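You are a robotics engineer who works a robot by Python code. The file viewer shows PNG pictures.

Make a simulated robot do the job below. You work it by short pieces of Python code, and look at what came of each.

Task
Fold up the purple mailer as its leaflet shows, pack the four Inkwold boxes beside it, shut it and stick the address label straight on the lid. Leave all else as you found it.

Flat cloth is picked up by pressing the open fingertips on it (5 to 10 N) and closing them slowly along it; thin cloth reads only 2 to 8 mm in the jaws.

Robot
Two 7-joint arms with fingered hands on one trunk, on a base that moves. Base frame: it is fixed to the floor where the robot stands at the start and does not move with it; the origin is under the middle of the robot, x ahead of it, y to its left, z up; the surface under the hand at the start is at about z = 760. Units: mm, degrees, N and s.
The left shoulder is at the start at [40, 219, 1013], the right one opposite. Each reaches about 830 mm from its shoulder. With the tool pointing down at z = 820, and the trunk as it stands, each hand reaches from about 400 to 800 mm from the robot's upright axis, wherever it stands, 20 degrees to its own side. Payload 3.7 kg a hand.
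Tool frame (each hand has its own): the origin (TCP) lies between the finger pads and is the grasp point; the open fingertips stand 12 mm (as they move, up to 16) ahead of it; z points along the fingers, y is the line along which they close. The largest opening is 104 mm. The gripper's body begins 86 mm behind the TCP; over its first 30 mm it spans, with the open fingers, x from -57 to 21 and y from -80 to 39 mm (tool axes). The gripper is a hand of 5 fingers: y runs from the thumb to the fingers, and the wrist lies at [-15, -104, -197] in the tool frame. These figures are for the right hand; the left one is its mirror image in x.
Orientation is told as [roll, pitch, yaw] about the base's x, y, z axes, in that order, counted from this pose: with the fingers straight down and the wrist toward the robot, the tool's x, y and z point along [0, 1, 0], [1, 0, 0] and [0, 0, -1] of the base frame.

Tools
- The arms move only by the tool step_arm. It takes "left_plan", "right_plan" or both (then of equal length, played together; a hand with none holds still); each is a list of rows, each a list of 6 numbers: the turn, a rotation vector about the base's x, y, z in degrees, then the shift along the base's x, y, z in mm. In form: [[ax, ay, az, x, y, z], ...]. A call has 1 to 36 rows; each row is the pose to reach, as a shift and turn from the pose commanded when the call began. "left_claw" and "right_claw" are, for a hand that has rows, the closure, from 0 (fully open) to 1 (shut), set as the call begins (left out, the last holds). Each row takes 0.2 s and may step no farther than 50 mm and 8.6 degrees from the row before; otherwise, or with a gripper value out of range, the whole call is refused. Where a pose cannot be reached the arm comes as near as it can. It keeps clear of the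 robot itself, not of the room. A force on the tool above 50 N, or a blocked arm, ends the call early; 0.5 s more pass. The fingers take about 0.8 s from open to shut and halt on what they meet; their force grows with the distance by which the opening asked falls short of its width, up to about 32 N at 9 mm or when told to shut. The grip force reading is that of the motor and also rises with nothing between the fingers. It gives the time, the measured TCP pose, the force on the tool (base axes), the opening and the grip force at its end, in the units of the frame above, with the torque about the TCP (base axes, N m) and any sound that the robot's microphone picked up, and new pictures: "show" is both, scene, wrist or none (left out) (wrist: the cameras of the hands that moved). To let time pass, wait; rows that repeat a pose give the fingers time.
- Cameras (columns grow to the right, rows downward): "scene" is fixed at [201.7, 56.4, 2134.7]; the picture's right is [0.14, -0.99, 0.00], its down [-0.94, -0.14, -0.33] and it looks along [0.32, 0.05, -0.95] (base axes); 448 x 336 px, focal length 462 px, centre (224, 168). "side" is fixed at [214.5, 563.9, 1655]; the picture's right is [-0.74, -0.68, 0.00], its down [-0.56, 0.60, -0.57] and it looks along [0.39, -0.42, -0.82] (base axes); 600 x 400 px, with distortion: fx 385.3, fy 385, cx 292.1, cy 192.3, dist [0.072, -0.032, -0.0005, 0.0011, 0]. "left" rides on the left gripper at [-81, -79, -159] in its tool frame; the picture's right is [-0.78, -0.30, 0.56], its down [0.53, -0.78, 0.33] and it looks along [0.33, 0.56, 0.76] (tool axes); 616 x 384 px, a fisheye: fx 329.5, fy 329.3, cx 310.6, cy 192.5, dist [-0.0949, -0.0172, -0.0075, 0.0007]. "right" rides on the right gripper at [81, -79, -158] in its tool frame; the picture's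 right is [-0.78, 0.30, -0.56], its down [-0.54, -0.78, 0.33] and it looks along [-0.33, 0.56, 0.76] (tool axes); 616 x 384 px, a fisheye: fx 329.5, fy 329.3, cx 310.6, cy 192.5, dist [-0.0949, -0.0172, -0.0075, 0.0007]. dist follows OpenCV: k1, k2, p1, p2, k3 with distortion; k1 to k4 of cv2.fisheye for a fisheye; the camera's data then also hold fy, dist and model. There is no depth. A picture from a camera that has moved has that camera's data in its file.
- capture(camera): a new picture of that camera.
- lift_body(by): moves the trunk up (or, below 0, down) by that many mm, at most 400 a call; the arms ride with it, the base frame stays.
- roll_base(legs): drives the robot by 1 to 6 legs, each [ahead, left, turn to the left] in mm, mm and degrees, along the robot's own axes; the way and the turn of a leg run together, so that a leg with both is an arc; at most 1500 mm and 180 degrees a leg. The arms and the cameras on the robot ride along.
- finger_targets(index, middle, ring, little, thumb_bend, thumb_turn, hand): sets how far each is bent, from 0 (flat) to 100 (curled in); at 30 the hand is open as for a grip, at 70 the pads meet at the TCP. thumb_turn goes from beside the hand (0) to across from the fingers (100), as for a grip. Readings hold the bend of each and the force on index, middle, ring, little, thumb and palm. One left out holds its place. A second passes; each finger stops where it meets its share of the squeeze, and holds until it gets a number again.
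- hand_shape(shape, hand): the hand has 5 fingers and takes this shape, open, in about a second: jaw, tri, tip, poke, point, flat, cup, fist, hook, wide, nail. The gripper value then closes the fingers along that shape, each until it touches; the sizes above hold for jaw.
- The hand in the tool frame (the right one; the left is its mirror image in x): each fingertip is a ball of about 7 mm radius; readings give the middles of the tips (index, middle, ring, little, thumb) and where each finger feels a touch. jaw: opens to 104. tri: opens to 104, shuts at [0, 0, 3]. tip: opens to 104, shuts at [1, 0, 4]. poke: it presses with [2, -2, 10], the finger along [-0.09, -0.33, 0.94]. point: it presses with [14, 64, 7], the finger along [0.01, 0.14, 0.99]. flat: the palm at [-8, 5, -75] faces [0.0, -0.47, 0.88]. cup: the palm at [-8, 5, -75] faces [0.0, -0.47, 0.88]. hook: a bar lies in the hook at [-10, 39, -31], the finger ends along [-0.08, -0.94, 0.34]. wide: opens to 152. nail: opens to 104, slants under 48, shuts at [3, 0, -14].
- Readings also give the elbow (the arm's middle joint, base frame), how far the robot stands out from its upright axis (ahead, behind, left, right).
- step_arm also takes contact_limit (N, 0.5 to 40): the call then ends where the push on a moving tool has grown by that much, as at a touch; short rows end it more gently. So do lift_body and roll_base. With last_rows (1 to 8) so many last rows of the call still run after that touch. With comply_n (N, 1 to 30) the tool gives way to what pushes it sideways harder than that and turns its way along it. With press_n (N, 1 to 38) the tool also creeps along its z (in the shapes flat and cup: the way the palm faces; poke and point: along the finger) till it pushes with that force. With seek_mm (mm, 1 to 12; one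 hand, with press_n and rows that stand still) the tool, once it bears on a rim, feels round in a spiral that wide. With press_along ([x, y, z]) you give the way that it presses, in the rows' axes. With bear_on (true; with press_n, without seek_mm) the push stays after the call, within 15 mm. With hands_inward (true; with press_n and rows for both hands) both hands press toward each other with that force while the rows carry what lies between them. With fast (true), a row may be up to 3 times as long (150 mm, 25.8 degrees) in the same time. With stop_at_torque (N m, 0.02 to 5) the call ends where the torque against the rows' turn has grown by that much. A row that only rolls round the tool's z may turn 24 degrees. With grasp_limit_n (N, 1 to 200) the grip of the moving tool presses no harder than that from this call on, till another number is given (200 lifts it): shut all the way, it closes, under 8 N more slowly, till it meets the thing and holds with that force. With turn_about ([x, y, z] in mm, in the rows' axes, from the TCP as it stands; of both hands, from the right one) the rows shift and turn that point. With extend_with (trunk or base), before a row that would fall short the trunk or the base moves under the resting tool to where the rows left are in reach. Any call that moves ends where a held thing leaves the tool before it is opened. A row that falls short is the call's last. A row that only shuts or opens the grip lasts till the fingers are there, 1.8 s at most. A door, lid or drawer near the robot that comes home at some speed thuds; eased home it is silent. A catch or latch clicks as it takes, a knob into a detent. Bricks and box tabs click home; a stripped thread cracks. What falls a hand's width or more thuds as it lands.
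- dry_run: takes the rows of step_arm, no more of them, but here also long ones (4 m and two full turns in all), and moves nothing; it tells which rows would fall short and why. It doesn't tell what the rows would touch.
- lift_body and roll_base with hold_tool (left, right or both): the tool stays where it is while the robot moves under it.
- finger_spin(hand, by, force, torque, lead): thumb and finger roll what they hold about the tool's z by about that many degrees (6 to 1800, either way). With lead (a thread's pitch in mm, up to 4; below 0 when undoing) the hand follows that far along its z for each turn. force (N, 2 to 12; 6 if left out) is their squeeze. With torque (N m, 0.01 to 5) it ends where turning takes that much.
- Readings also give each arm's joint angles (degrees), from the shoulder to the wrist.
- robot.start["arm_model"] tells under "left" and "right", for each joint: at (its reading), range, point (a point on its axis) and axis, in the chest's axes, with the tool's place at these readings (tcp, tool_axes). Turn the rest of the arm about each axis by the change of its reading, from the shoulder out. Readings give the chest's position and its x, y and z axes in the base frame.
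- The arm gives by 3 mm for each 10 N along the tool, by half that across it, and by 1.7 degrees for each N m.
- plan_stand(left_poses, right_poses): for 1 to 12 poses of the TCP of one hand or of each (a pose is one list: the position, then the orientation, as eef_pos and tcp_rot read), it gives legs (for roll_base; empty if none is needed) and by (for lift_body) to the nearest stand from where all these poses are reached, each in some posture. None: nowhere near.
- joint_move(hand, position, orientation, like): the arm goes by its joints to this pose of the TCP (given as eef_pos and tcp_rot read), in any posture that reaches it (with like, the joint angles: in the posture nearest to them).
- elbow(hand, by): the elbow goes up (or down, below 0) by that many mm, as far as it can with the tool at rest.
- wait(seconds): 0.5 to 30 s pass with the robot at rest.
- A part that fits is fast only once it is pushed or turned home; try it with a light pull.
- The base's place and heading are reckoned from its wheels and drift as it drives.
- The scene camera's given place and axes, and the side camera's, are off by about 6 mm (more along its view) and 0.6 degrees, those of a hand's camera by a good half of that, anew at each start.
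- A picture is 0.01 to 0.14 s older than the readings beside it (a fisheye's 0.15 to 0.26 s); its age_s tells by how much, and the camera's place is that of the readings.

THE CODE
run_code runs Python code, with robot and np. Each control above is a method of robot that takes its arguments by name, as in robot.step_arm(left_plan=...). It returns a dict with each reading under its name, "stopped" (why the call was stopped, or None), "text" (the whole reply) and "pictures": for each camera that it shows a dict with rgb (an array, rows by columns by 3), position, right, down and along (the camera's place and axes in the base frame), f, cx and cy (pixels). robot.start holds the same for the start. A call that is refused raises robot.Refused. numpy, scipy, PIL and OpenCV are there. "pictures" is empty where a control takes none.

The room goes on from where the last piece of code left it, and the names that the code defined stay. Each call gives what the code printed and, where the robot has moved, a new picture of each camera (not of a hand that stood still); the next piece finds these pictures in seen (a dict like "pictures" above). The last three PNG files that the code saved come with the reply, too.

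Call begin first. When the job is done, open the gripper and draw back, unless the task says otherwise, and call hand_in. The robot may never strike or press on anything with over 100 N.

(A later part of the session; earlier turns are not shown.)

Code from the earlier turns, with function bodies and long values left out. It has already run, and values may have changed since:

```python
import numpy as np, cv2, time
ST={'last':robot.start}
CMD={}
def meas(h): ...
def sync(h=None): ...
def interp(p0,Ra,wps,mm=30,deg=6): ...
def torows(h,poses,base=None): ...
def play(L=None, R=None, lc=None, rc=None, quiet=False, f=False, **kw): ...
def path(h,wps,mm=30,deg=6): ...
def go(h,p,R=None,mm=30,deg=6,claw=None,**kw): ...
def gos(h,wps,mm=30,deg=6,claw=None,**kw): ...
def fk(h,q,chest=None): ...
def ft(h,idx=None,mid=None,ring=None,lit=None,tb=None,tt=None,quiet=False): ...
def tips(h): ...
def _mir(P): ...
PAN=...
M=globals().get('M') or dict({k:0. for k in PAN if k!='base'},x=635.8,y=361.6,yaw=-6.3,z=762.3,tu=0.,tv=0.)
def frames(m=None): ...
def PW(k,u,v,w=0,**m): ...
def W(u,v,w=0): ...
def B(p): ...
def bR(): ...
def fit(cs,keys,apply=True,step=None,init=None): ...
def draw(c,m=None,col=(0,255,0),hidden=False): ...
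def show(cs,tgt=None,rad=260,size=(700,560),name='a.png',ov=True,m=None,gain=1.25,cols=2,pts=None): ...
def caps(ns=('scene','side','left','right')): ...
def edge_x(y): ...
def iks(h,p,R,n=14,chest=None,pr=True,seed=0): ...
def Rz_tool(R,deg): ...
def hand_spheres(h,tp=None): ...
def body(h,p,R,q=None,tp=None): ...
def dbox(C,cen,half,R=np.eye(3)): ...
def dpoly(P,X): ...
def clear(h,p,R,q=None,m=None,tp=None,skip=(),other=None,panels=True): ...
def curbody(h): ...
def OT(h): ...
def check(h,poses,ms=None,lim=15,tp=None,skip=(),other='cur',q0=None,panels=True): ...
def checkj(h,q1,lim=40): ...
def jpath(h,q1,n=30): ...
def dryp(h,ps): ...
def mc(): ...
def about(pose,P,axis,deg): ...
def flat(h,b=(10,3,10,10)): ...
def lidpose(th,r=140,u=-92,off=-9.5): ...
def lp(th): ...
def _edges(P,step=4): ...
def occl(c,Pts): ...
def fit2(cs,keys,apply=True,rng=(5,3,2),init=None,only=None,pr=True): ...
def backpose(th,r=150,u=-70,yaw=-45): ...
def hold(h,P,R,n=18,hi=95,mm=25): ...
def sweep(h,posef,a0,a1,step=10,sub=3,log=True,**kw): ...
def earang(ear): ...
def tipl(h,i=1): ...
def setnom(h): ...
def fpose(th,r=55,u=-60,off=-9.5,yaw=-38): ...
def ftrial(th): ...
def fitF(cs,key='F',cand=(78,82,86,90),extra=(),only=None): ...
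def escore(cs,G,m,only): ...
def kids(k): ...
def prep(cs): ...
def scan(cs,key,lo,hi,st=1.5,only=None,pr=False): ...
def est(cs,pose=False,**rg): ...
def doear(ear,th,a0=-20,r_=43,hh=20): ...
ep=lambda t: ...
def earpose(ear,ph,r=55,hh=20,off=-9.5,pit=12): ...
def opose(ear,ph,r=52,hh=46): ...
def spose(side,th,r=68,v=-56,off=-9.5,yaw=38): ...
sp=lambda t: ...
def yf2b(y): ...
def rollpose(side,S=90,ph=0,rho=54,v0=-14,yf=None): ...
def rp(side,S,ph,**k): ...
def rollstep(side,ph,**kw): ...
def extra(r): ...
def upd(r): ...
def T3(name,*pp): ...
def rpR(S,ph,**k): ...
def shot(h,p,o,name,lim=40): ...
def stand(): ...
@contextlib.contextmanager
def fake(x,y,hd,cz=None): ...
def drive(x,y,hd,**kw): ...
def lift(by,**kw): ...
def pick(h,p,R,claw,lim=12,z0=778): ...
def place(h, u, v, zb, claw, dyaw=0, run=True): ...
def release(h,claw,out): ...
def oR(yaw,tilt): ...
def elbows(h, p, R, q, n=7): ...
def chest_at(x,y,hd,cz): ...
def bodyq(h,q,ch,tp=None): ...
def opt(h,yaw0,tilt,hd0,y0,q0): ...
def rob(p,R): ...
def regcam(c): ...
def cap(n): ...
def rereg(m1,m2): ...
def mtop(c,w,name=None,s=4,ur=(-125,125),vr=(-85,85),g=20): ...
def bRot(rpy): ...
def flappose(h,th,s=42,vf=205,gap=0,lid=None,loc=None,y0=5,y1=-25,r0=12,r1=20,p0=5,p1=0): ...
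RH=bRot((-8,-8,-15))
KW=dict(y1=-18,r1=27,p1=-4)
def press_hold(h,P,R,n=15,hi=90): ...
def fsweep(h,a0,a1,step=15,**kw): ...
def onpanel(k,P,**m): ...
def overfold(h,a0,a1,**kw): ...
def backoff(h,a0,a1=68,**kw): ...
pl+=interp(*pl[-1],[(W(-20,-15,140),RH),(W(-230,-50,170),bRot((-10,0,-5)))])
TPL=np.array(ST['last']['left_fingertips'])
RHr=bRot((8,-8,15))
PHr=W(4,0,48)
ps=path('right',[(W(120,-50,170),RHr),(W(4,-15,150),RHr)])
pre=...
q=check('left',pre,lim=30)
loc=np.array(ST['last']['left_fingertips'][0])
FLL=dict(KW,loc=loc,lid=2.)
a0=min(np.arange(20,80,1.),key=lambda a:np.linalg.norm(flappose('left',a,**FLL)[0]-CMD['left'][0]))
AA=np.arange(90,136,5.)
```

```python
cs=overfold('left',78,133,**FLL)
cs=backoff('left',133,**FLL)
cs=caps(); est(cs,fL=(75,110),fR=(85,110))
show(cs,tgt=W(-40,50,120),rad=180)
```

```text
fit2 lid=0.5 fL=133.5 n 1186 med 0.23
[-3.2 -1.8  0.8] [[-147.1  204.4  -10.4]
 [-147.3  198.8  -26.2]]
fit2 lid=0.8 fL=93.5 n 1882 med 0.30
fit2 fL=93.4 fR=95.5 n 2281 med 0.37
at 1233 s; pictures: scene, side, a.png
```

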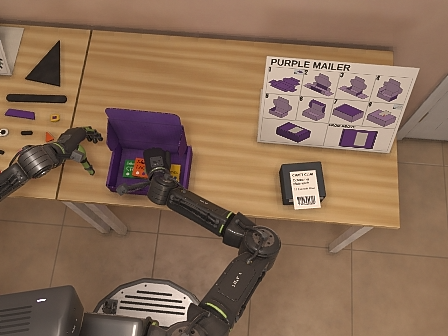

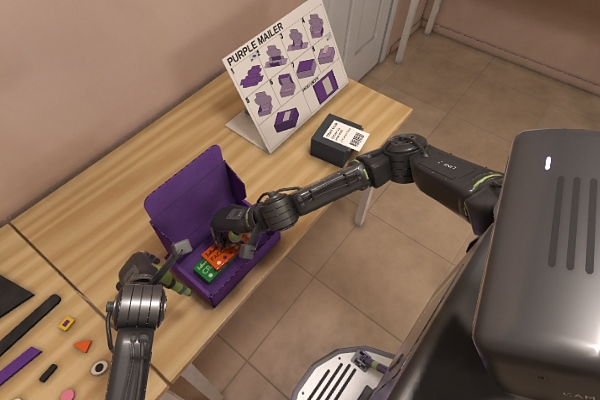

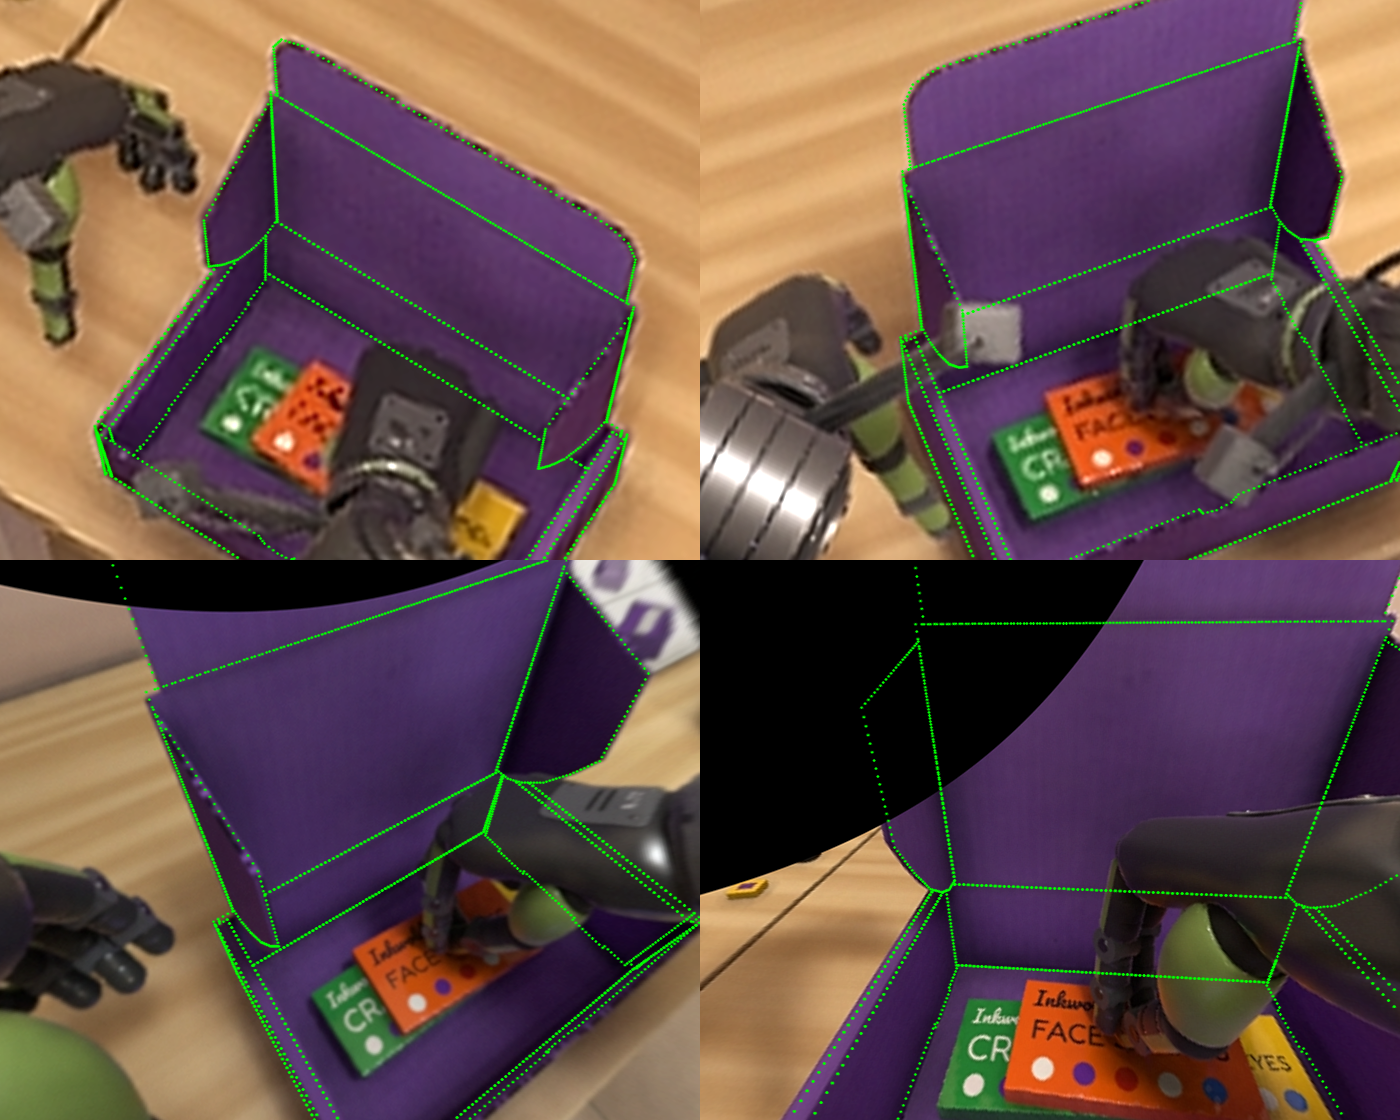

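```python
sync()
pl=path('left',[(W(-240,-110,200),bRot((0,-15,-10)))]); check('left',pl,lim=25); play(L=pl,quiet=True)
pr=path('right',[(CMD['right'][0]+[0,0,15],None)],mm=5); pr+=interp(*pr[-1],[(W(4,-25,140),RHr),(W(90,-110,230),bRot((0,-15,12)))])
check('right',pr,lim=25); play(R=pr)
upd(robot.hand_shape(shape='flat',hand='left')); upd(robot.hand_shape(shape='hook',hand='right')); sync()
r=ST['last']; print(r['left_fingertips'],r['left_bend']); print(r['right_fingertips'],r['right_bend'])
for i in range(2): ft('right',58,56,56,50,10,10,quiet=True)
sync(); r=ST['last']; print(r['right_fingertips'],r['right_bend'])
```

```text
left n=6 ikerr 0 (4, 'J4', 5) [ 44.  71. -52. 140.  33. -65.  60.] 
right n=12 ikerr 0 (3, 'J4', 11) [ 70.  48. -74. 141.  32. -88.  74.] 
t=1237.8 stop=None
  R p=[504.1 243.7 983.3] rpy=[ -0.2 -14.7  12.5] F=[ 0.4  0.2 -0.6] w=0.5 g=11.9
  >> right joints allow a turn about the tool's z of: [80.0, -250.0]
[[-12.4, 95.7, -24.9], [12.1, 106.4, -19.6], [32.2, 96.4, -24.0], [54.6, 74.5, -36.6], [-39.8, 56.6, -46.8]] [0.0, 0.0, 1.0, 1.0, 70.0, 0.0]
[[8.0, 33.8, -14.9], [-9.4, 40.2, -8.4], [-28.1, 33.6, -13.9], [-47.8, 23.9, -29.3], [49.5, 49.2, -42.6]] [57.0, 48.0, 54.0, 64.0, 76.0, 15.0]
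[[6.5, 11.0, -6.2], [-11.0, 24.3, 2.9], [-26.8, 20.9, -2.8], [-44.9, 12.6, -22.3], [105.1, -43.6, -71.3]] [72.0, 57.0, 62.0, 71.0, 29.0, 10.0]
at 1243 s; pictures: scene, right, left, side
```

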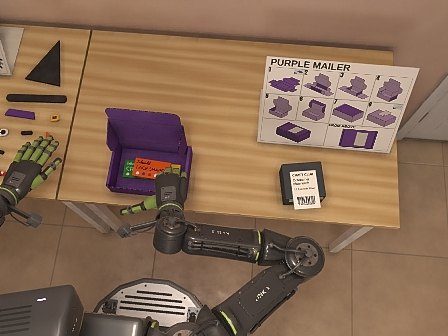

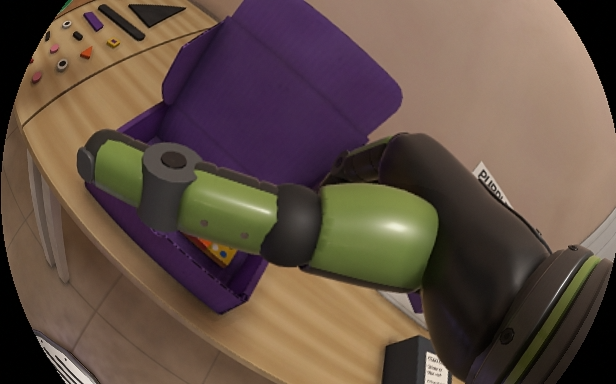

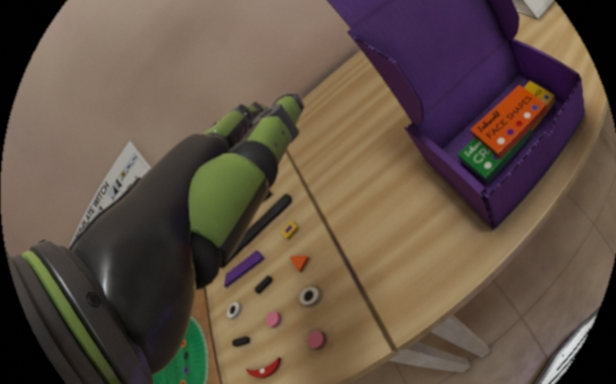

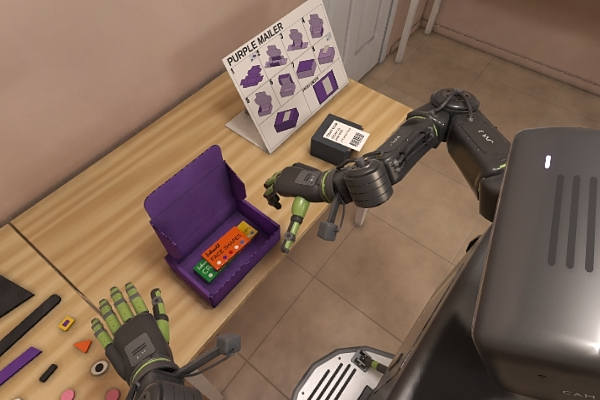

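```python
upd(robot.hand_shape(shape='hook',hand='right')); upd(robot.hand_shape(shape='hook',hand='right')); sync()
r=ST['last']; TR=np.array(r['right_fingertips']); TL=np.array(r['left_fingertips']); print(TR,r['right_bend'])
LT=14.
def prop(d=17,u=0,gap=0,pitch=-50,yaw=-12,lid=None):
    R=bRot((0,pitch,yaw)); P=PW('lid',u,292-d,7+gap,lid=LT if lid is None else lid); return P-R@TL[1],R
def pull(th,r=48,u=0,gap=0,lid=None,p0=-22,p1=-12,yaw=12,loc=None):
    P=PW('tuck',u,292+r,-2-7-gap,lid=LT if lid is None else lid,tuck=th); R=bRot((0,p0+(p1-p0)*th/100,yaw))
    return P-R@(TR[1] if loc is None else loc),R
A=np.arange(0,106,5.)
for st in [(88,350,1.3,1172),(0,345,1.3,1172),(0,345,1.3,1110),(-40,345,1.3,1110)]:
    with fake(*st):
        print(st)
        pl=interp(*meas('left'),[prop(gap=90),prop()]); q=check('left',pl,[dict(lid=LT)]*len(pl),lim=25,other=None,skip=[('lid','tip1')]); ob=body('left',*prop(),q); print('   elbow',np.round(fk('left',q)[2][3]))
        pre=interp(*meas('right'),[pull(0,r=100,gap=-80,lid=0),pull(0,r=100,gap=10,lid=0),pull(0,gap=10,lid=0),pull(0,lid=0)])
        q=check('right',pre,lim=25,other=ob,skip=[('tuck','tip1')])
        check('right',[pull(a) for a in A],[dict(tuck=a,lid=LT) for a in A],lim=35,other=ob,q0=q,skip=[('tuck','tip1')])
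for a in (0,30,60,90,105):
    print(a,'%.0f%s'%clear('right',*pull(a),None,dict(tuck=a,lid=LT),skip=[('tuck','tip1')])['tuck'],'%.0f%s'%clear('left',*prop(),None,dict(tuck=a,lid=LT))['tuck'])
```

```text
[[  7.8  33.4 -15.6]
 [ -9.9  37.2  -9.4]
 [-27.9  31.5 -16.1]
 [-46.1  21.5 -29.9]
 [ 49.2  48.6 -40.9]] [60.0, 53.0, 58.0, 67.0, 75.0, 13.0]
(88, 350, 1.3, 1172)
left n=12 ikerr 0 (3, 'J4', 0) [ 31.  21. -72. 102. -50. -58.  85.] lid:6(tip2@11) tuck:11(tip1@11)
   elbow [277. 664. 915.]
right n=12 ikerr 0 (6, 'J4', 0) [ 74.  26. -75. 103.  25. -73.  66.] tuck:-6(tip3@11)
right n=22 ikerr 0 (26, 'J4', 16) [ 68.  27. -77. 116.  27. -85.  72.] lid:25(f1@21) tuck:-8(tip0@0) other:0(tip1@21)
(0, 345, 1.3, 1172)
left n=13 ikerr 0 (5, 'J4', 0) [ 38.  16. -67.  85. -47. -46.  89.] lid:6(tip2@12) tuck:11(tip1@12)
   elbow [225. 634. 932.]
right n=14 ikerr 0 (8, 'J4', 0) [ 76.  18. -74.  79.  29. -60.  56.] tuck:-6(tip3@13)
right n=22 ikerr 0 (41, 'J6', 16) [ 71.  23. -76.  96.  31. -73.  62.] lid:25(f1@21) tuck:-8(tip0@0) other:0(tip1@21)
(0, 345, 1.3, 1110)
left n=12 ikerr 0 (5, 'J4', 0) [ 43.  18. -67.  94. -35. -52.  79.] lid:6(tip2@11) tuck:11(tip1@11)
   elbow [244. 647. 891.]
right n=15 ikerr 0 (7, 'J4', 0) [ 82.  17. -71.  79.  35. -65.  52.] tuck:-6(tip3@14)
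right n=22 ikerr 0 (36, 'J6', 16) [ 77.  22. -72.  97.  38. -78.  59.] lid:25(f1@21) tuck:-8(tip0@0) other:0(tip1@21)
(-40, 345, 1.3, 1110)
left n=13 ikerr 0 (5, 'J4', 0) [ 46.  15. -65.  85. -35. -46.  81.] lid:6(tip2@12) tuck:11(tip1@12)
   elbow [218. 631. 900.]
right n=16 ikerr 0 (7, 'J4', 0) [ 84.  13. -70.  65.  37. -58.  46.] tuck:-6(tip3@15)
right n=22 ikerr 0 (41, 'J2', 0) [ 78.  19. -72.  86.  39. -73.  54.] lid:25(f1@21) tuck:-8(tip0@0) other:0(tip1@21)
0 -8tip0 11tip1
30 -3tip0 11tip1
60 3tip0 11tip1
90 6tip2 1f3
105 5f1 -9f0
at 1245 s; pictures: scene, right, side
```

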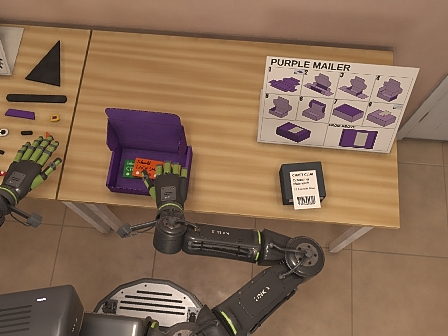

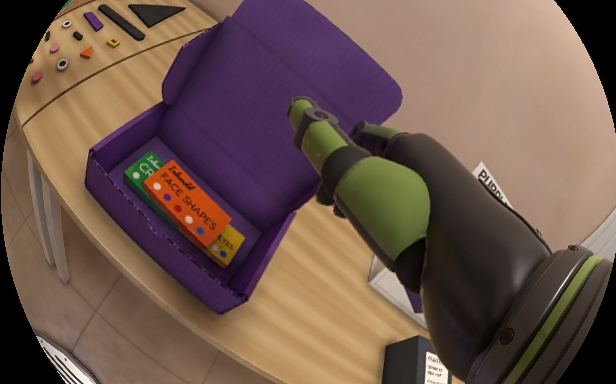

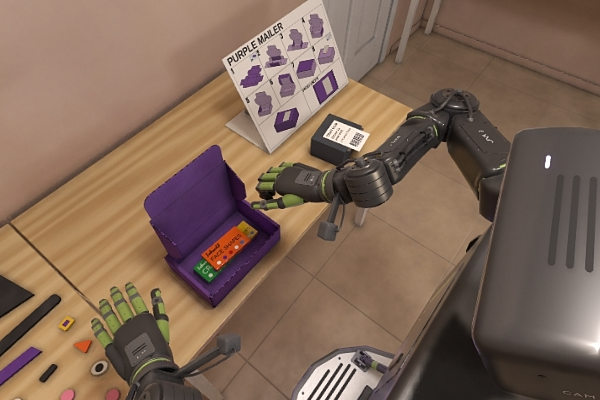

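```python
ft('right',None,None,None,35,None,None,quiet=True); sync(); TR=np.array(ST['last']['right_fingertips']); print(TR)
def prop(d=19,u=0,gap=0,pitch=-57,yaw=-12,lid=None):
    R=bRot((0,pitch,yaw)); P=PW('lid',u,292-d,7+gap,lid=LT if lid is None else lid); return P-R@TL[1],R
def pull(th,r=48,u=0,gap=0,lid=None,p0=-20,p1=-12,yaw=4,T_=None):
    T_=TR if T_ is None else T_; m=dict(lid=LT if lid is None else lid,tuck=th)
    P=PW('tuck',u,292+r,-2-7-gap,**m); R=bRot((0,p0+(p1-p0)*th/100,yaw)); n=frames(m)['tuck'][0][:,2]
    c=T_[:3].mean(0); sh=((T_[:3]-c)@R.T@n).max()
    return P-R@c-n*sh,R
pr=path('right',[(W(110,-70,330),bRot((0,-20,8)))]); check('right',pr,lim=30); play(R=pr,quiet=True)
pl=path('left',[(W(-150,-120,170),bRot((0,-45,-12))),prop(gap=70),prop()],mm=25); check('left',pl,lim=30)
r=play(L=pl,f=True); print(r['left_elbow'])
pre=path('right',[pull(0,r=105,gap=-60,lid=0),pull(0,r=105,gap=12,lid=0),pull(0,gap=10,lid=0)],mm=20); q=check('right',pre,lim=30)
check('right',[pull(a) for a in A],[dict(tuck=a,lid=LT) for a in A],lim=35,q0=q,skip=[('tuck','tip')])
for a in (0,60,90,100): print(a,'%.0f%s'%clear('left',*prop(),None,dict(tuck=a,lid=LT))['tuck'])
```

```text
[[  7.8  33.4 -15.6]
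 [ -9.9  37.2  -9.4]
 [-27.9  31.5 -16.1]
 [-44.2  15.2 -25.5]
 [ 49.2  48.6 -40.9]]
right n=4 ikerr 0 (4, 'J4', 0) [ 81.  48. -63. 135.  44. -92.  69.] 
left n=17 ikerr 15 (3, 'J4', 0) [ 16.  13. -54.  94. -72. -41.  90.] lid:29(tip1@16)
t=1248.5 stop=None
  L p=[503.9 542.  950.9] rpy=[  0.  -26.  -10.7] F=[ 0.3 -0.2 -0.2] w=96.0 g=0.1
    ff=[0.  0.  0.  0.  0.1 0.1] bend=[ 0.  0.  1.  1. 70.  0.] q=[ 34.2  67.5 -54.9 143.7   7.4 -63.1  69.4]
  >> left hand out of reach, approached as far as the arm can: row 3 (row 3: joint 4 at its end (1 is at the shoulder); short by 14.0 mm and 4.0 degrees)
  >> left joints allow a turn about the tool's z of: [40.0, 0.0]
[200.3, 855.2, 1067.7]
right n=15 ikerr 0 (11, 'J4', 0) [ 76.  20. -77.  96.  25. -79.  71.] tuck:1(th@14)
right n=22 ikerr 0 (21, 'J6', 11) [ 70.  23. -80. 114.  25. -92.  80.] lid:24(f1@21) tuck:-6(f3@0)
0 13tip1
60 13tip1
90 10f0
100 -1f0
at 1249 s; pictures: scene, right, left, side
```

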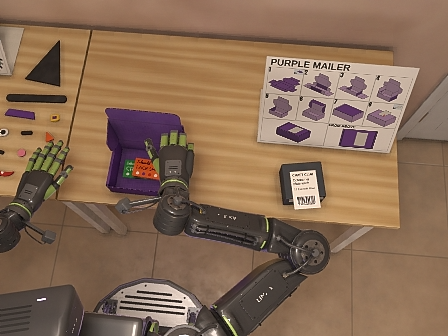

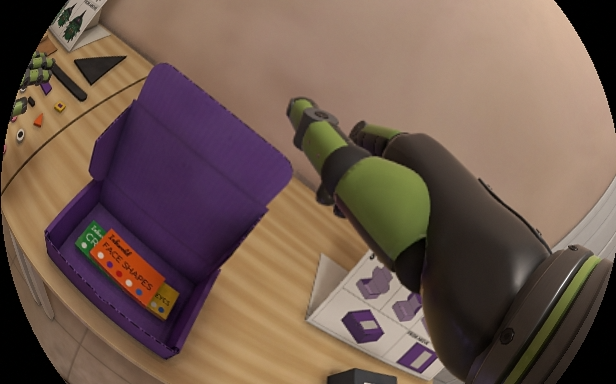

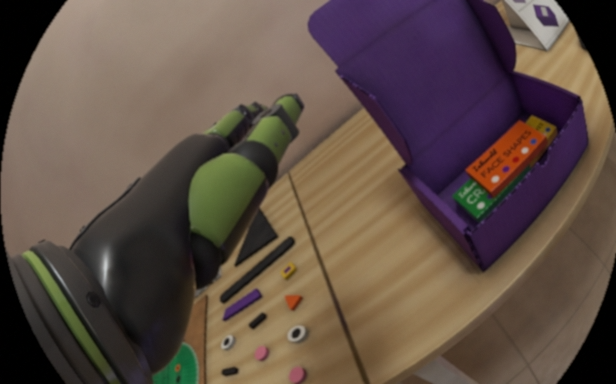

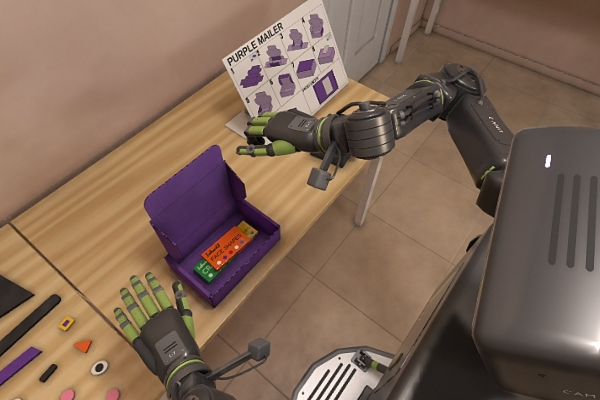

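```python
s=stand(); drive(s[0]-80,s[1]-8,s[2])
for i in range(2): ft('right',None,None,None,30,60,5,quiet=True)
sync(); TR=np.array(ST['last']['right_fingertips']); print(TR,ST['last']['right_bend'])
pl=path('left',[(W(-220,-110,185),bRot((0,-26,-10)))]); pr=path('right',[(W(130,-80,330),bRot((0,-20,8)))]); check('left',pl,lim=30); check('right',pr,lim=30)
play(L=pl,R=pr)
robot.wait(seconds=.5); cs=caps()
m1=fit2(cs[:2],['x','y','yaw'],apply=False); m2=fit2(cs[2:],['x','y','yaw'],apply=False,rng=(7,4,2))
show(cs,m=m2,tgt=W(0,40,120))
```

```text
t=1250.2 stop=None
  L p=[423.9 533.9 951.4] rpy=[ -0.1 -26.1 -10.8] F=[ 0.1 -0.6 -0.4] w=96.0 g=0.0
  R p=[ 467.   217.  1091.7] rpy=[  0.1 -20.1   8.5] F=[0.2 0.2 0.1] w=36.2 g=0.0
[  5.5 339.8   1.5] [6.0, 337.8, 1175.0]
[[  7.8  33.4 -15.6]
 [ -9.9  37.2  -9.4]
 [-27.9  31.5 -16.1]
 [-45.6  47.5 -14.8]
 [ 80.5  21.7 -54. ]] [60.0, 53.0, 58.0, 41.0, 81.0, 9.0]
left n=3 ikerr 0 (6, 'J4', 0) [ 42.  62. -55. 127.  16. -55.  62.] 
right n=3 ikerr 0 (14, 'J4', 0) [ 80.  46. -64. 121.  43. -82.  61.] 
t=1253.9 stop=None
  L p=[506.3 555.4 946.8] rpy=[  0.  -26.1  -9.7] F=[0.8 0.2 0.7] w=96.0 g=0.1
  R p=[ 538.3  206.5 1091.8] rpy=[  0.1 -20.1   8.6] F=[-0.4 -0.8  0.7] w=86.3 g=0.0
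  >> left joints allow a turn about the tool's z of: [40.0, -70.0]
  >> right joints allow a turn about the tool's z of: [110.0, -220.0]
fit2 x=616.7 y=335.0 yaw=1.0 n 1550 med 0.20
fit2 x=616.3 y=334.8 yaw=0.5 n 1728 med 0.61
at 1254 s; pictures: scene, right, left, side, a.png
```

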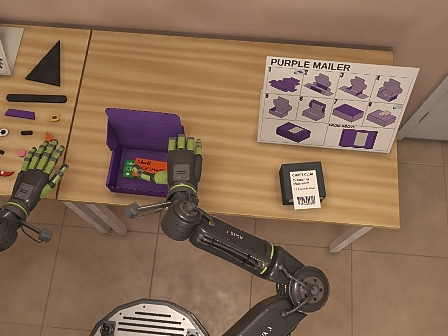

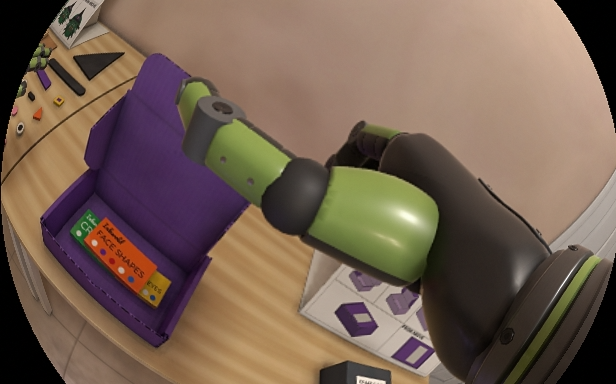

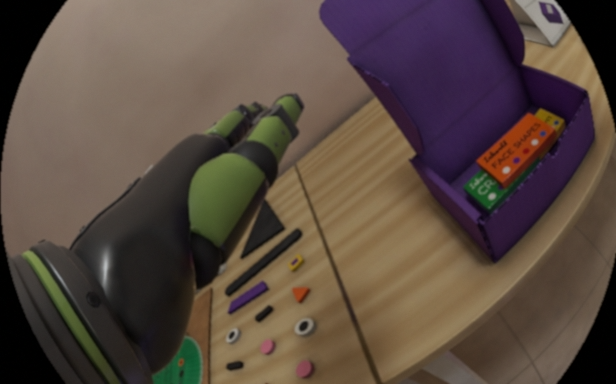

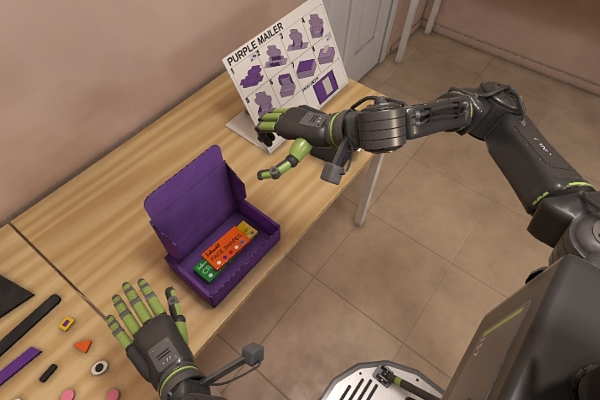

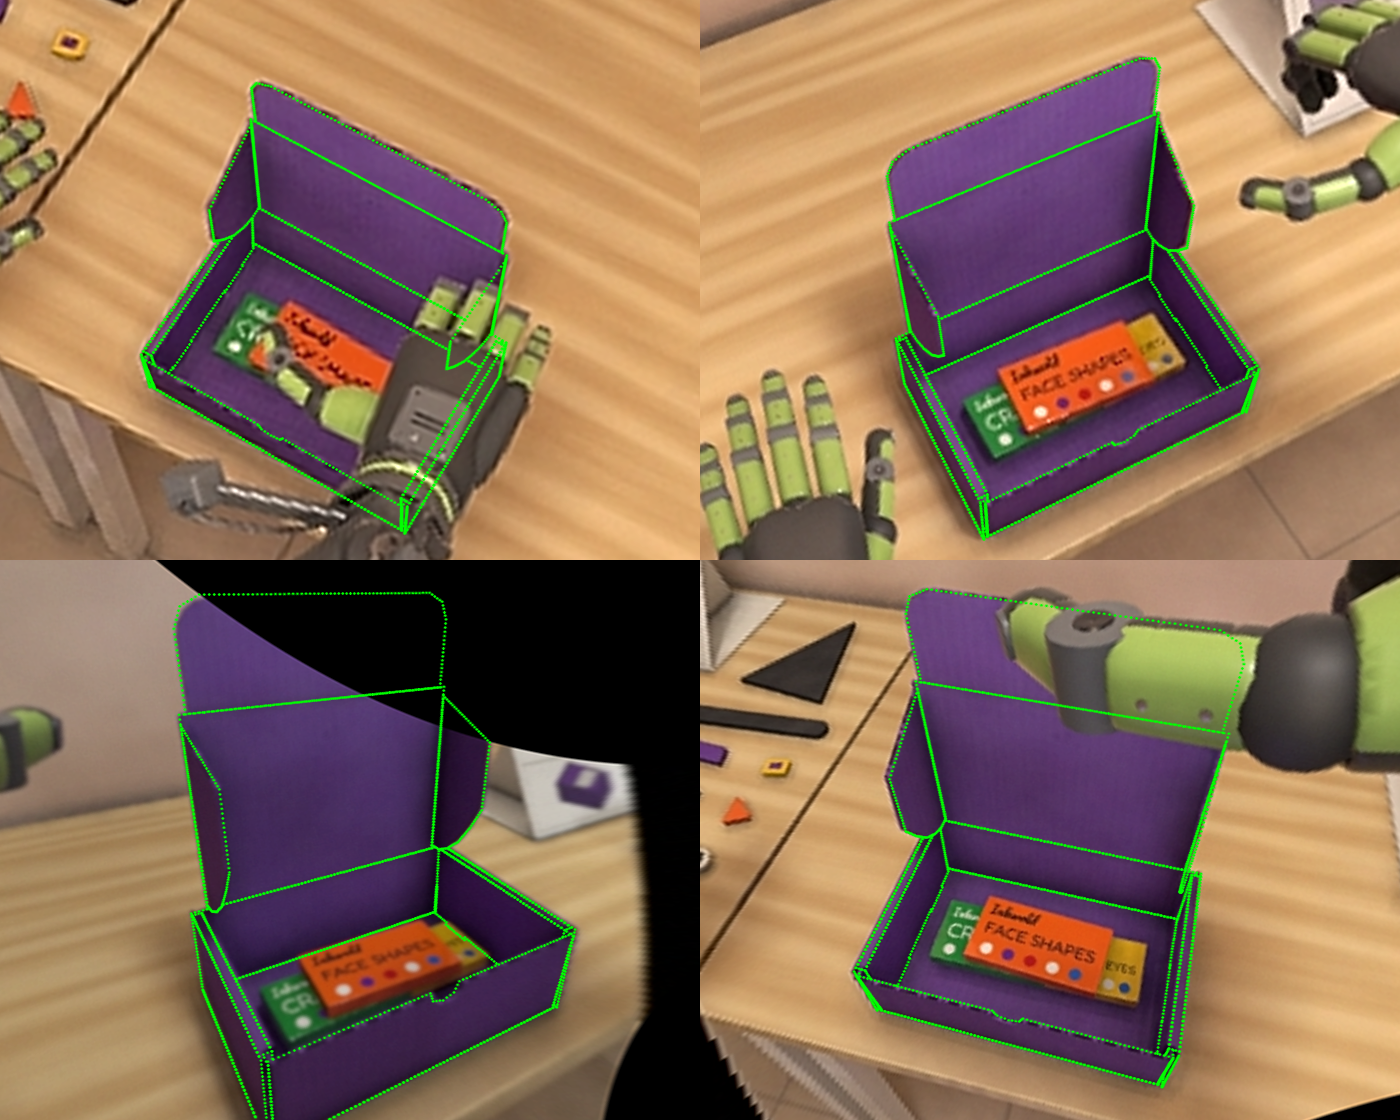

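```python
M.update(x=616.5,y=335.0,yaw=0.7)
pl=path('left',[(W(-140,-115,165),bRot((0,-45,-12))),prop(gap=70),prop()],mm=25); check('left',pl,lim=30); 
d=robot.dry_run(left_plan=torows('left',pl)); print(d['text'][:300])
r=play(L=pl,f=True); print(r['left_elbow'])
if 'out of reach' not in r['text']:
    pre=path('right',[pull(0,r=105,gap=-60,lid=0),pull(0,r=105,gap=12,lid=0),pull(0,gap=10,lid=0)],mm=20); q=check('right',pre,lim=30)
    check('right',[pull(a) for a in A],[dict(tuck=a,lid=LT) for a in A],lim=35,q0=q,skip=[('tuck','tip')])
    play(R=pre,f=True)
robot.wait(seconds=.5); cs=caps(); show(cs,tgt=W(0,50,190),rad=200,pts=np.vstack([tips('left'),tips('right')]))
```

```text
left n=14 ikerr 0 (16, 'J4', 1) [ 31.  12. -60.  79. -68. -41. 101.] lid:29(tip1@13)
every row is in reach
left fingertips at the last pose, as now bent (base frame): [[641.0, 314.0, 950.0], [655.0, 335.0, 955.0], [651.0, 358.0, 950.0], [633.0, 384.0, 939.0], [596.0, 295.0, 929.0]]
t=1258.3 stop=None
  L p=[613.8 332.7 854.4] rpy=[  0.4 -56.9 -11.2] F=[ 0.1  0.3 -1. ] w=96.0 g=0.2
    ff=[0.  0.  0.  0.1 0.1 0.1] bend=[ 0.  0.  1.  1. 70.  0.] q=[ 30.4  12.3 -59.8  79.6 -68.1 -41.   99.7]
  >> left joints allow a turn about the tool's z of: [320.0, -50.0]
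[204.8, 609.3, 908.5]
right n=16 ikerr 0 (25, 'J4', 0) [ 78.  12. -74.  73.  26. -66.  61.] tuck:14(tip0@15)
right n=22 ikerr 0 (33, 'J6', 18) [ 71.  19. -76.  96.  27. -81.  70.] lid:19(tip3@21) tuck:5(f1@21) other:6(tip1@21)
t=1262.1 stop=None
  R p=[ 687.7  343.1 1001.2] rpy=[ -0.1 -20.2   4.9] F=[0.1 0.2 0.8] w=86.9 g=0.0
    ff=[0.1 0.  0.  0.  0.1 0. ] bend=[60. 53. 58. 31. 40.  8.] q=[ 77.4  12.9 -74.4  74.3  26.  -66.7  61.7]
  >> right joints allow a turn about the tool's z of: [70.0, -90.0]
at 1263 s; pictures: scene, right, left, side, a.png
```

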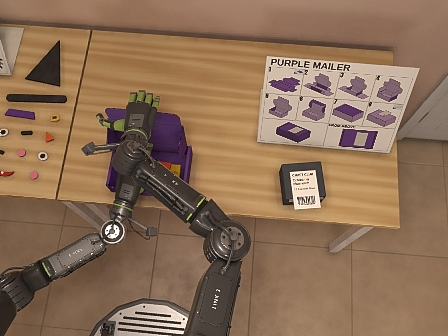

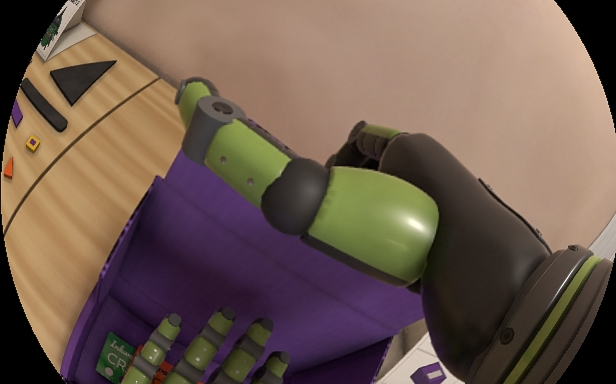

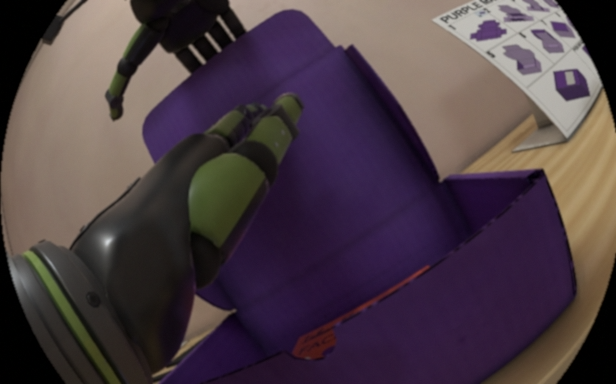

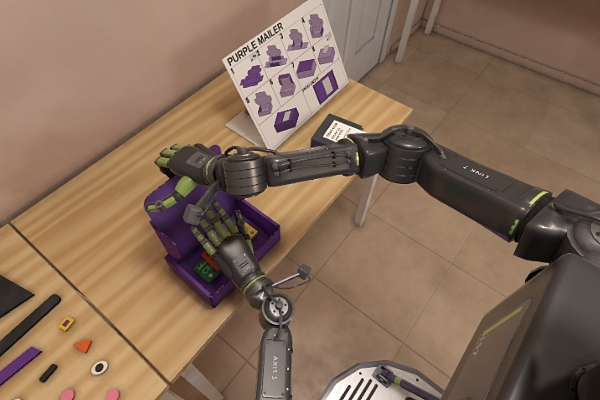

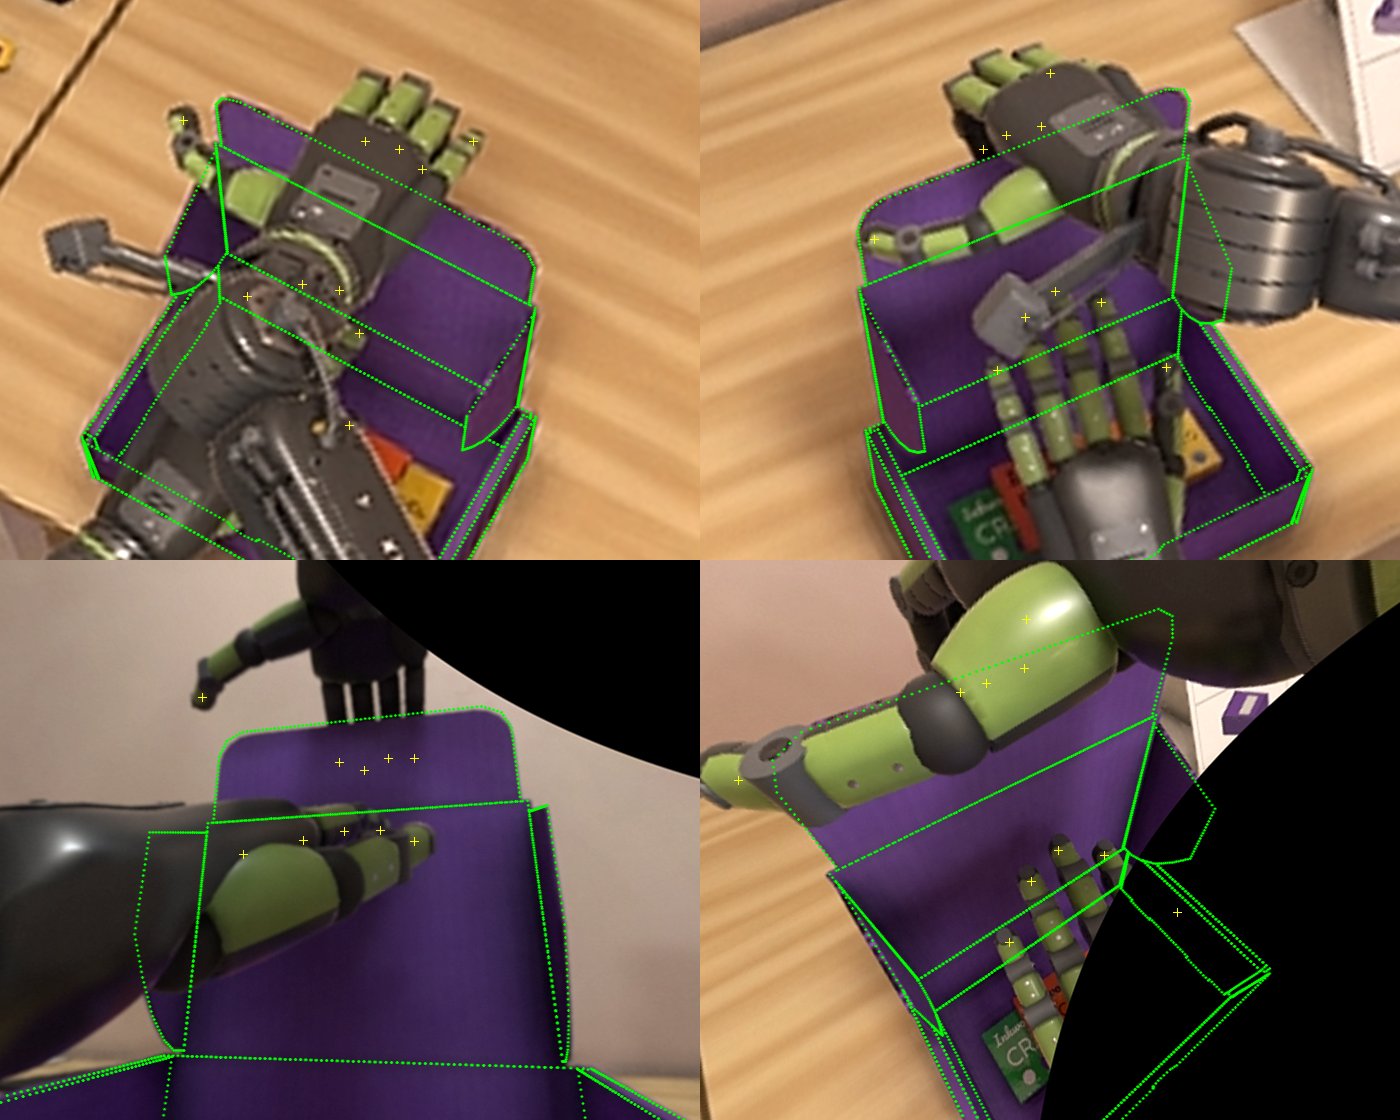

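```python
TR=np.array(ST['last']['right_fingertips']); print(np.round([B(x) for x in tips('right')]),np.round([B(x) for x in tips('left')]))
check('right',[pull(a) for a in A],[dict(tuck=a,lid=LT) for a in A],lim=35,skip=[('tuck','tip0'),('tuck','tip1'),('tuck','tip2')])
def tstat(r,cmd,lo=-8,hi=22):
    cs=caps(); scan(cs,'lid',M['lid']-8,M['lid']+16,only=['lid','fL','fR']); scan(cs,'tuck',M['tuck']+lo,M['tuck']+hi)
    fit2(cs,['x','y','yaw','lid','tuck'],rng=(3,2))
    print('  cmd',cmd,'FR',np.round(np.array(r['right_contact_force'])@bR(),1),r['right_finger forces'],'FL',np.round(np.array(r['left_contact_force'])@bR(),1),r['left_finger forces'])
    return cs
M0=dict(M)
ps=interp(*CMD['right'],[pull(0,lid=l) for l in (0,5,10,14)],mm=6); PP=[pull(a) for a in np.arange(0,121,1.)]
r=play(R=ps,quiet=True); cs=tstat(r,0)
for a0,a1 in ((0,15),(15,30),(30,45)):
    r=play(R=interp(*CMD['right'],PP[a0+5:a1+1:5],mm=6),quiet=True); cs=tstat(r,a1)
show(cs,tgt=W(0,30,170),rad=200,pts=np.vstack([tips('left'),tips('right')]))
```

```text
[[ -17.   97.  265.]
 [   0.  104.  261.]
 [  19.   97.  265.]
 [  37.  121.  276.]
 [-100.   44.  295.]] [[ 20.  25. 186.]
 [ -1.  40. 192.]
 [-23.  35. 186.]
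 [-49.  18. 175.]
 [ 39. -19. 165.]]
right n=22 ikerr 0 (33, 'J6', 18) [ 71.  19. -76.  96.  27. -81.  70.] lid:19(tip3@21) tuck:3(tip3@21) other:6(tip1@21)
fit2 x=615.7 y=335.5 yaw=0.5 lid=13.6 tuck=-1.4 n 2021 med 0.34
  cmd 0 FR [0.6 0.6 0.8] [0.8, 0.0, 0.3, 0.0, 0.0, 0.0] FL [-0.7 -1.1  0.7] [0.0, 0.5, 0.1, 0.0, 0.0, 0.1]
fit2 x=614.9 y=335.8 yaw=0.2 lid=14.5 tuck=5.7 n 2044 med 0.40
  cmd 15 FR [0.8 3.7 0.8] [2.0, 0.1, 1.5, 0.0, 0.0, 0.0] FL [-0.7 -3.8 -1.9] [0.1, 4.2, 0.1, 0.1, 0.0, 0.0]
fit2 x=620.4 y=336.1 yaw=0.4 lid=16.7 tuck=21.7 n 1524 med 0.39
  cmd 30 FR [0.9 5.4 1.6] [2.8, 0.2, 2.1, 0.0, 0.0, 0.0] FL [-0.3 -5.6 -1.3] [0.1, 5.6, 0.1, 0.0, 0.0, 0.0]
fit2 x=621.7 y=336.3 yaw=1.0 lid=11.1 tuck=38.7 n 1161 med 0.48
  cmd 45 FR [-0.4  5.2  3.2] [2.2, 1.0, 2.1, 0.1, 0.0, 0.0] FL [-0.5 -6.3 -2.5] [0.0, 5.8, 0.0, 0.1, 0.0, 0.1]
at 1269 s; pictures: scene, right, side, a.png
```

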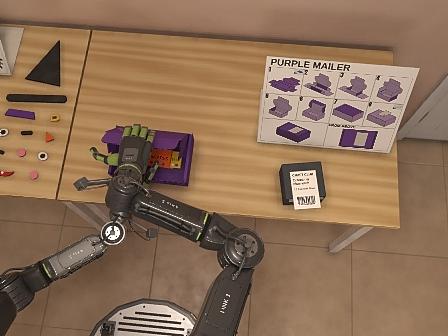

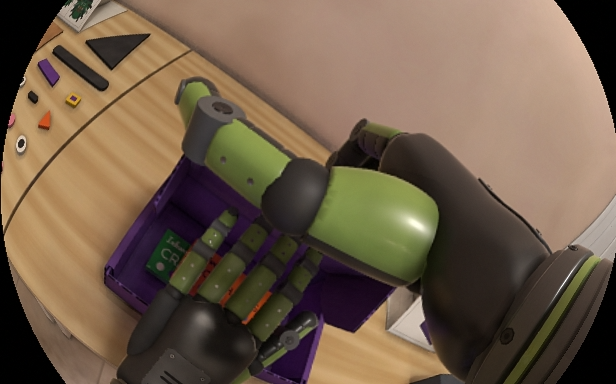

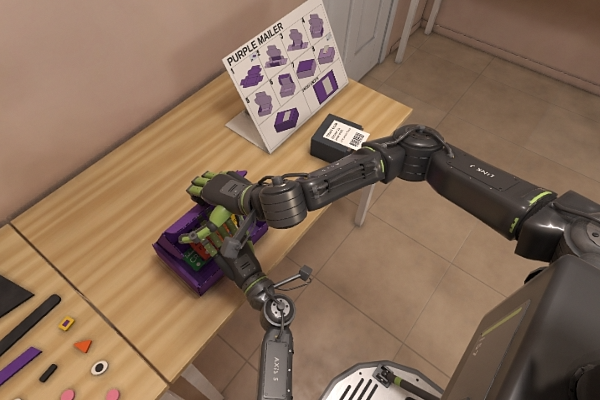

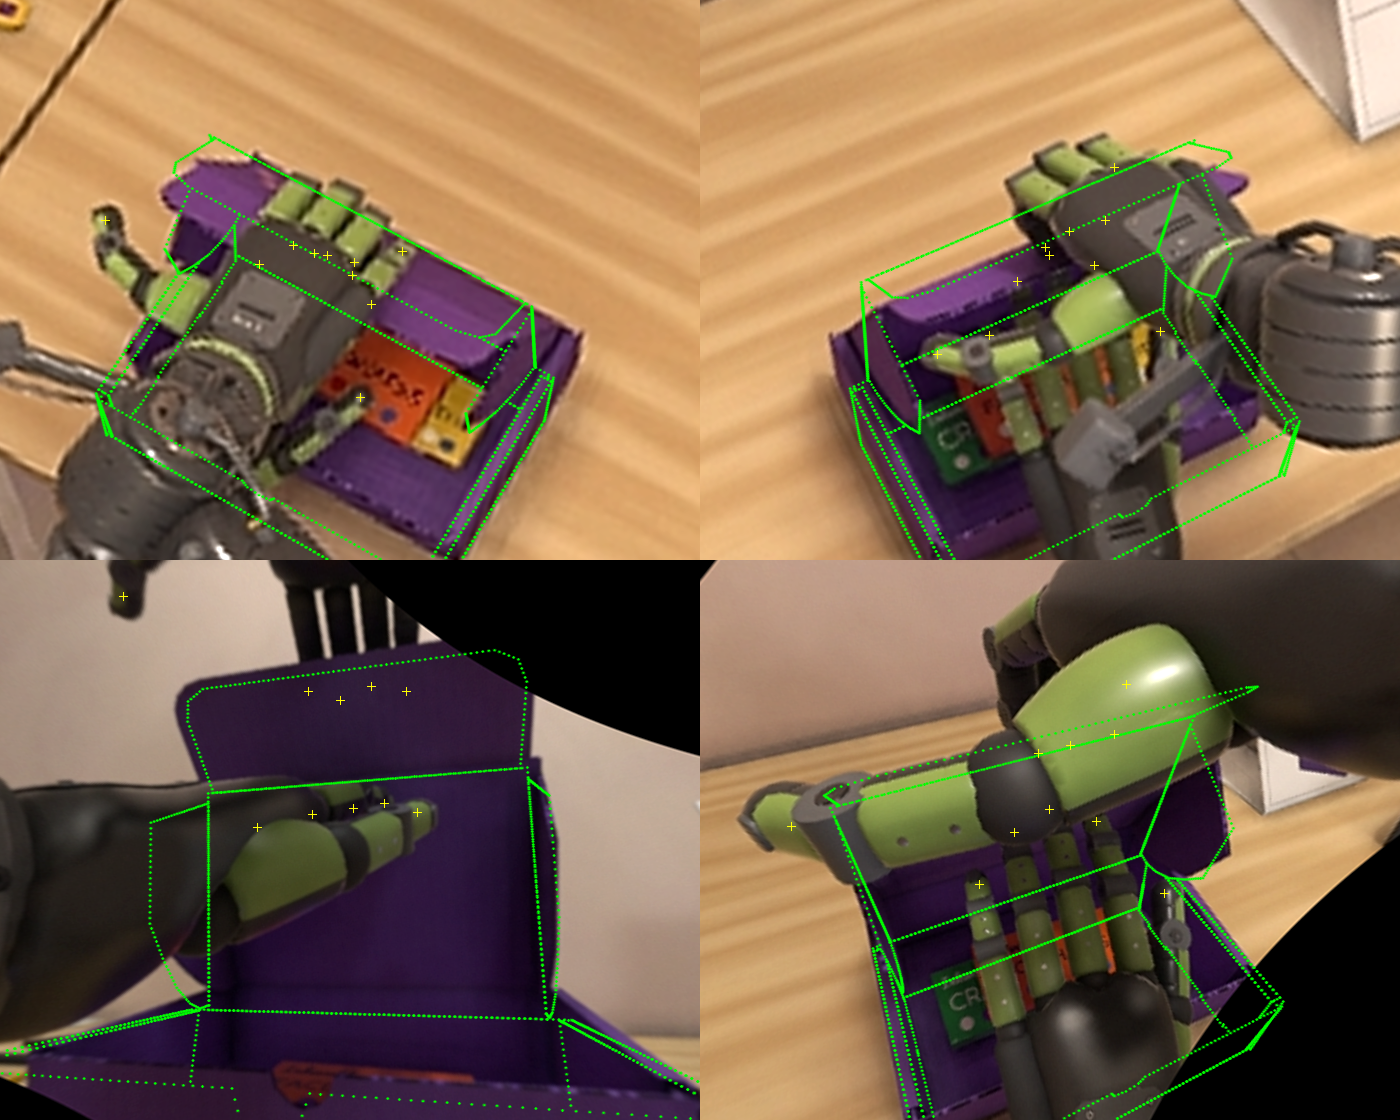

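```python
def multi(cs,keys,inits,only=None):
    G=prep(cs); best=None
    for ini in inits:
        m=fit2(cs,keys,apply=False,init=ini,pr=False,rng=(6,4,2)); s=escore(cs,G,m,only or list(PAN))
        print({k:round(m[k],1) for k in keys},round(s,1))
        if best is None or s>best[0]: best=(s,m)
    M.update(best[1])
multi(cs,['x','y','yaw','lid','tuck'],[dict(x=x,y=335,yaw=0,lid=14+(x-616)*.45,tuck=t) for x in (638,646,654) for t in (20,32)])
show(cs,tgt=W(0,30,170),rad=200,pts=np.vstack([tips('left'),tips('right')]))
print(np.round(onpanel('tuck',tips('right'))),np.round(onpanel('lid',tips('left'))))
```

```text
{'x': 646.9, 'y': 336.8, 'yaw': -0.4, 'lid': 27.0, 'tuck': 23.8} 118.6
{'x': 647.0, 'y': 336.8, 'yaw': -0.4, 'lid': 27.1, 'tuck': 23.7} 119.0
{'x': 657.3, 'y': 335.9, 'yaw': -0.3, 'lid': 30.5, 'tuck': 20.6} 148.4
{'x': 657.3, 'y': 335.8, 'yaw': -0.3, 'lid': 30.4, 'tuck': 32.3} 143.2
{'x': 657.5, 'y': 335.9, 'yaw': -0.4, 'lid': 30.6, 'tuck': 20.5} 148.1
{'x': 657.5, 'y': 335.9, 'yaw': -0.4, 'lid': 30.5, 'tuck': 34.7} 141.7
[[ -19.  356.  -15.]
 [  -1.  348.  -16.]
 [  18.  353.  -16.]
 [  35.  342.  -37.]
 [-101.  417.   -7.]] [[ 21. 292.  25.]
 [  0. 289.  10.]
 [-22. 288.  17.]
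 [-49. 287.  38.]
 [ 41. 295.  74.]]
at 1269 s; pictures: a.png
```

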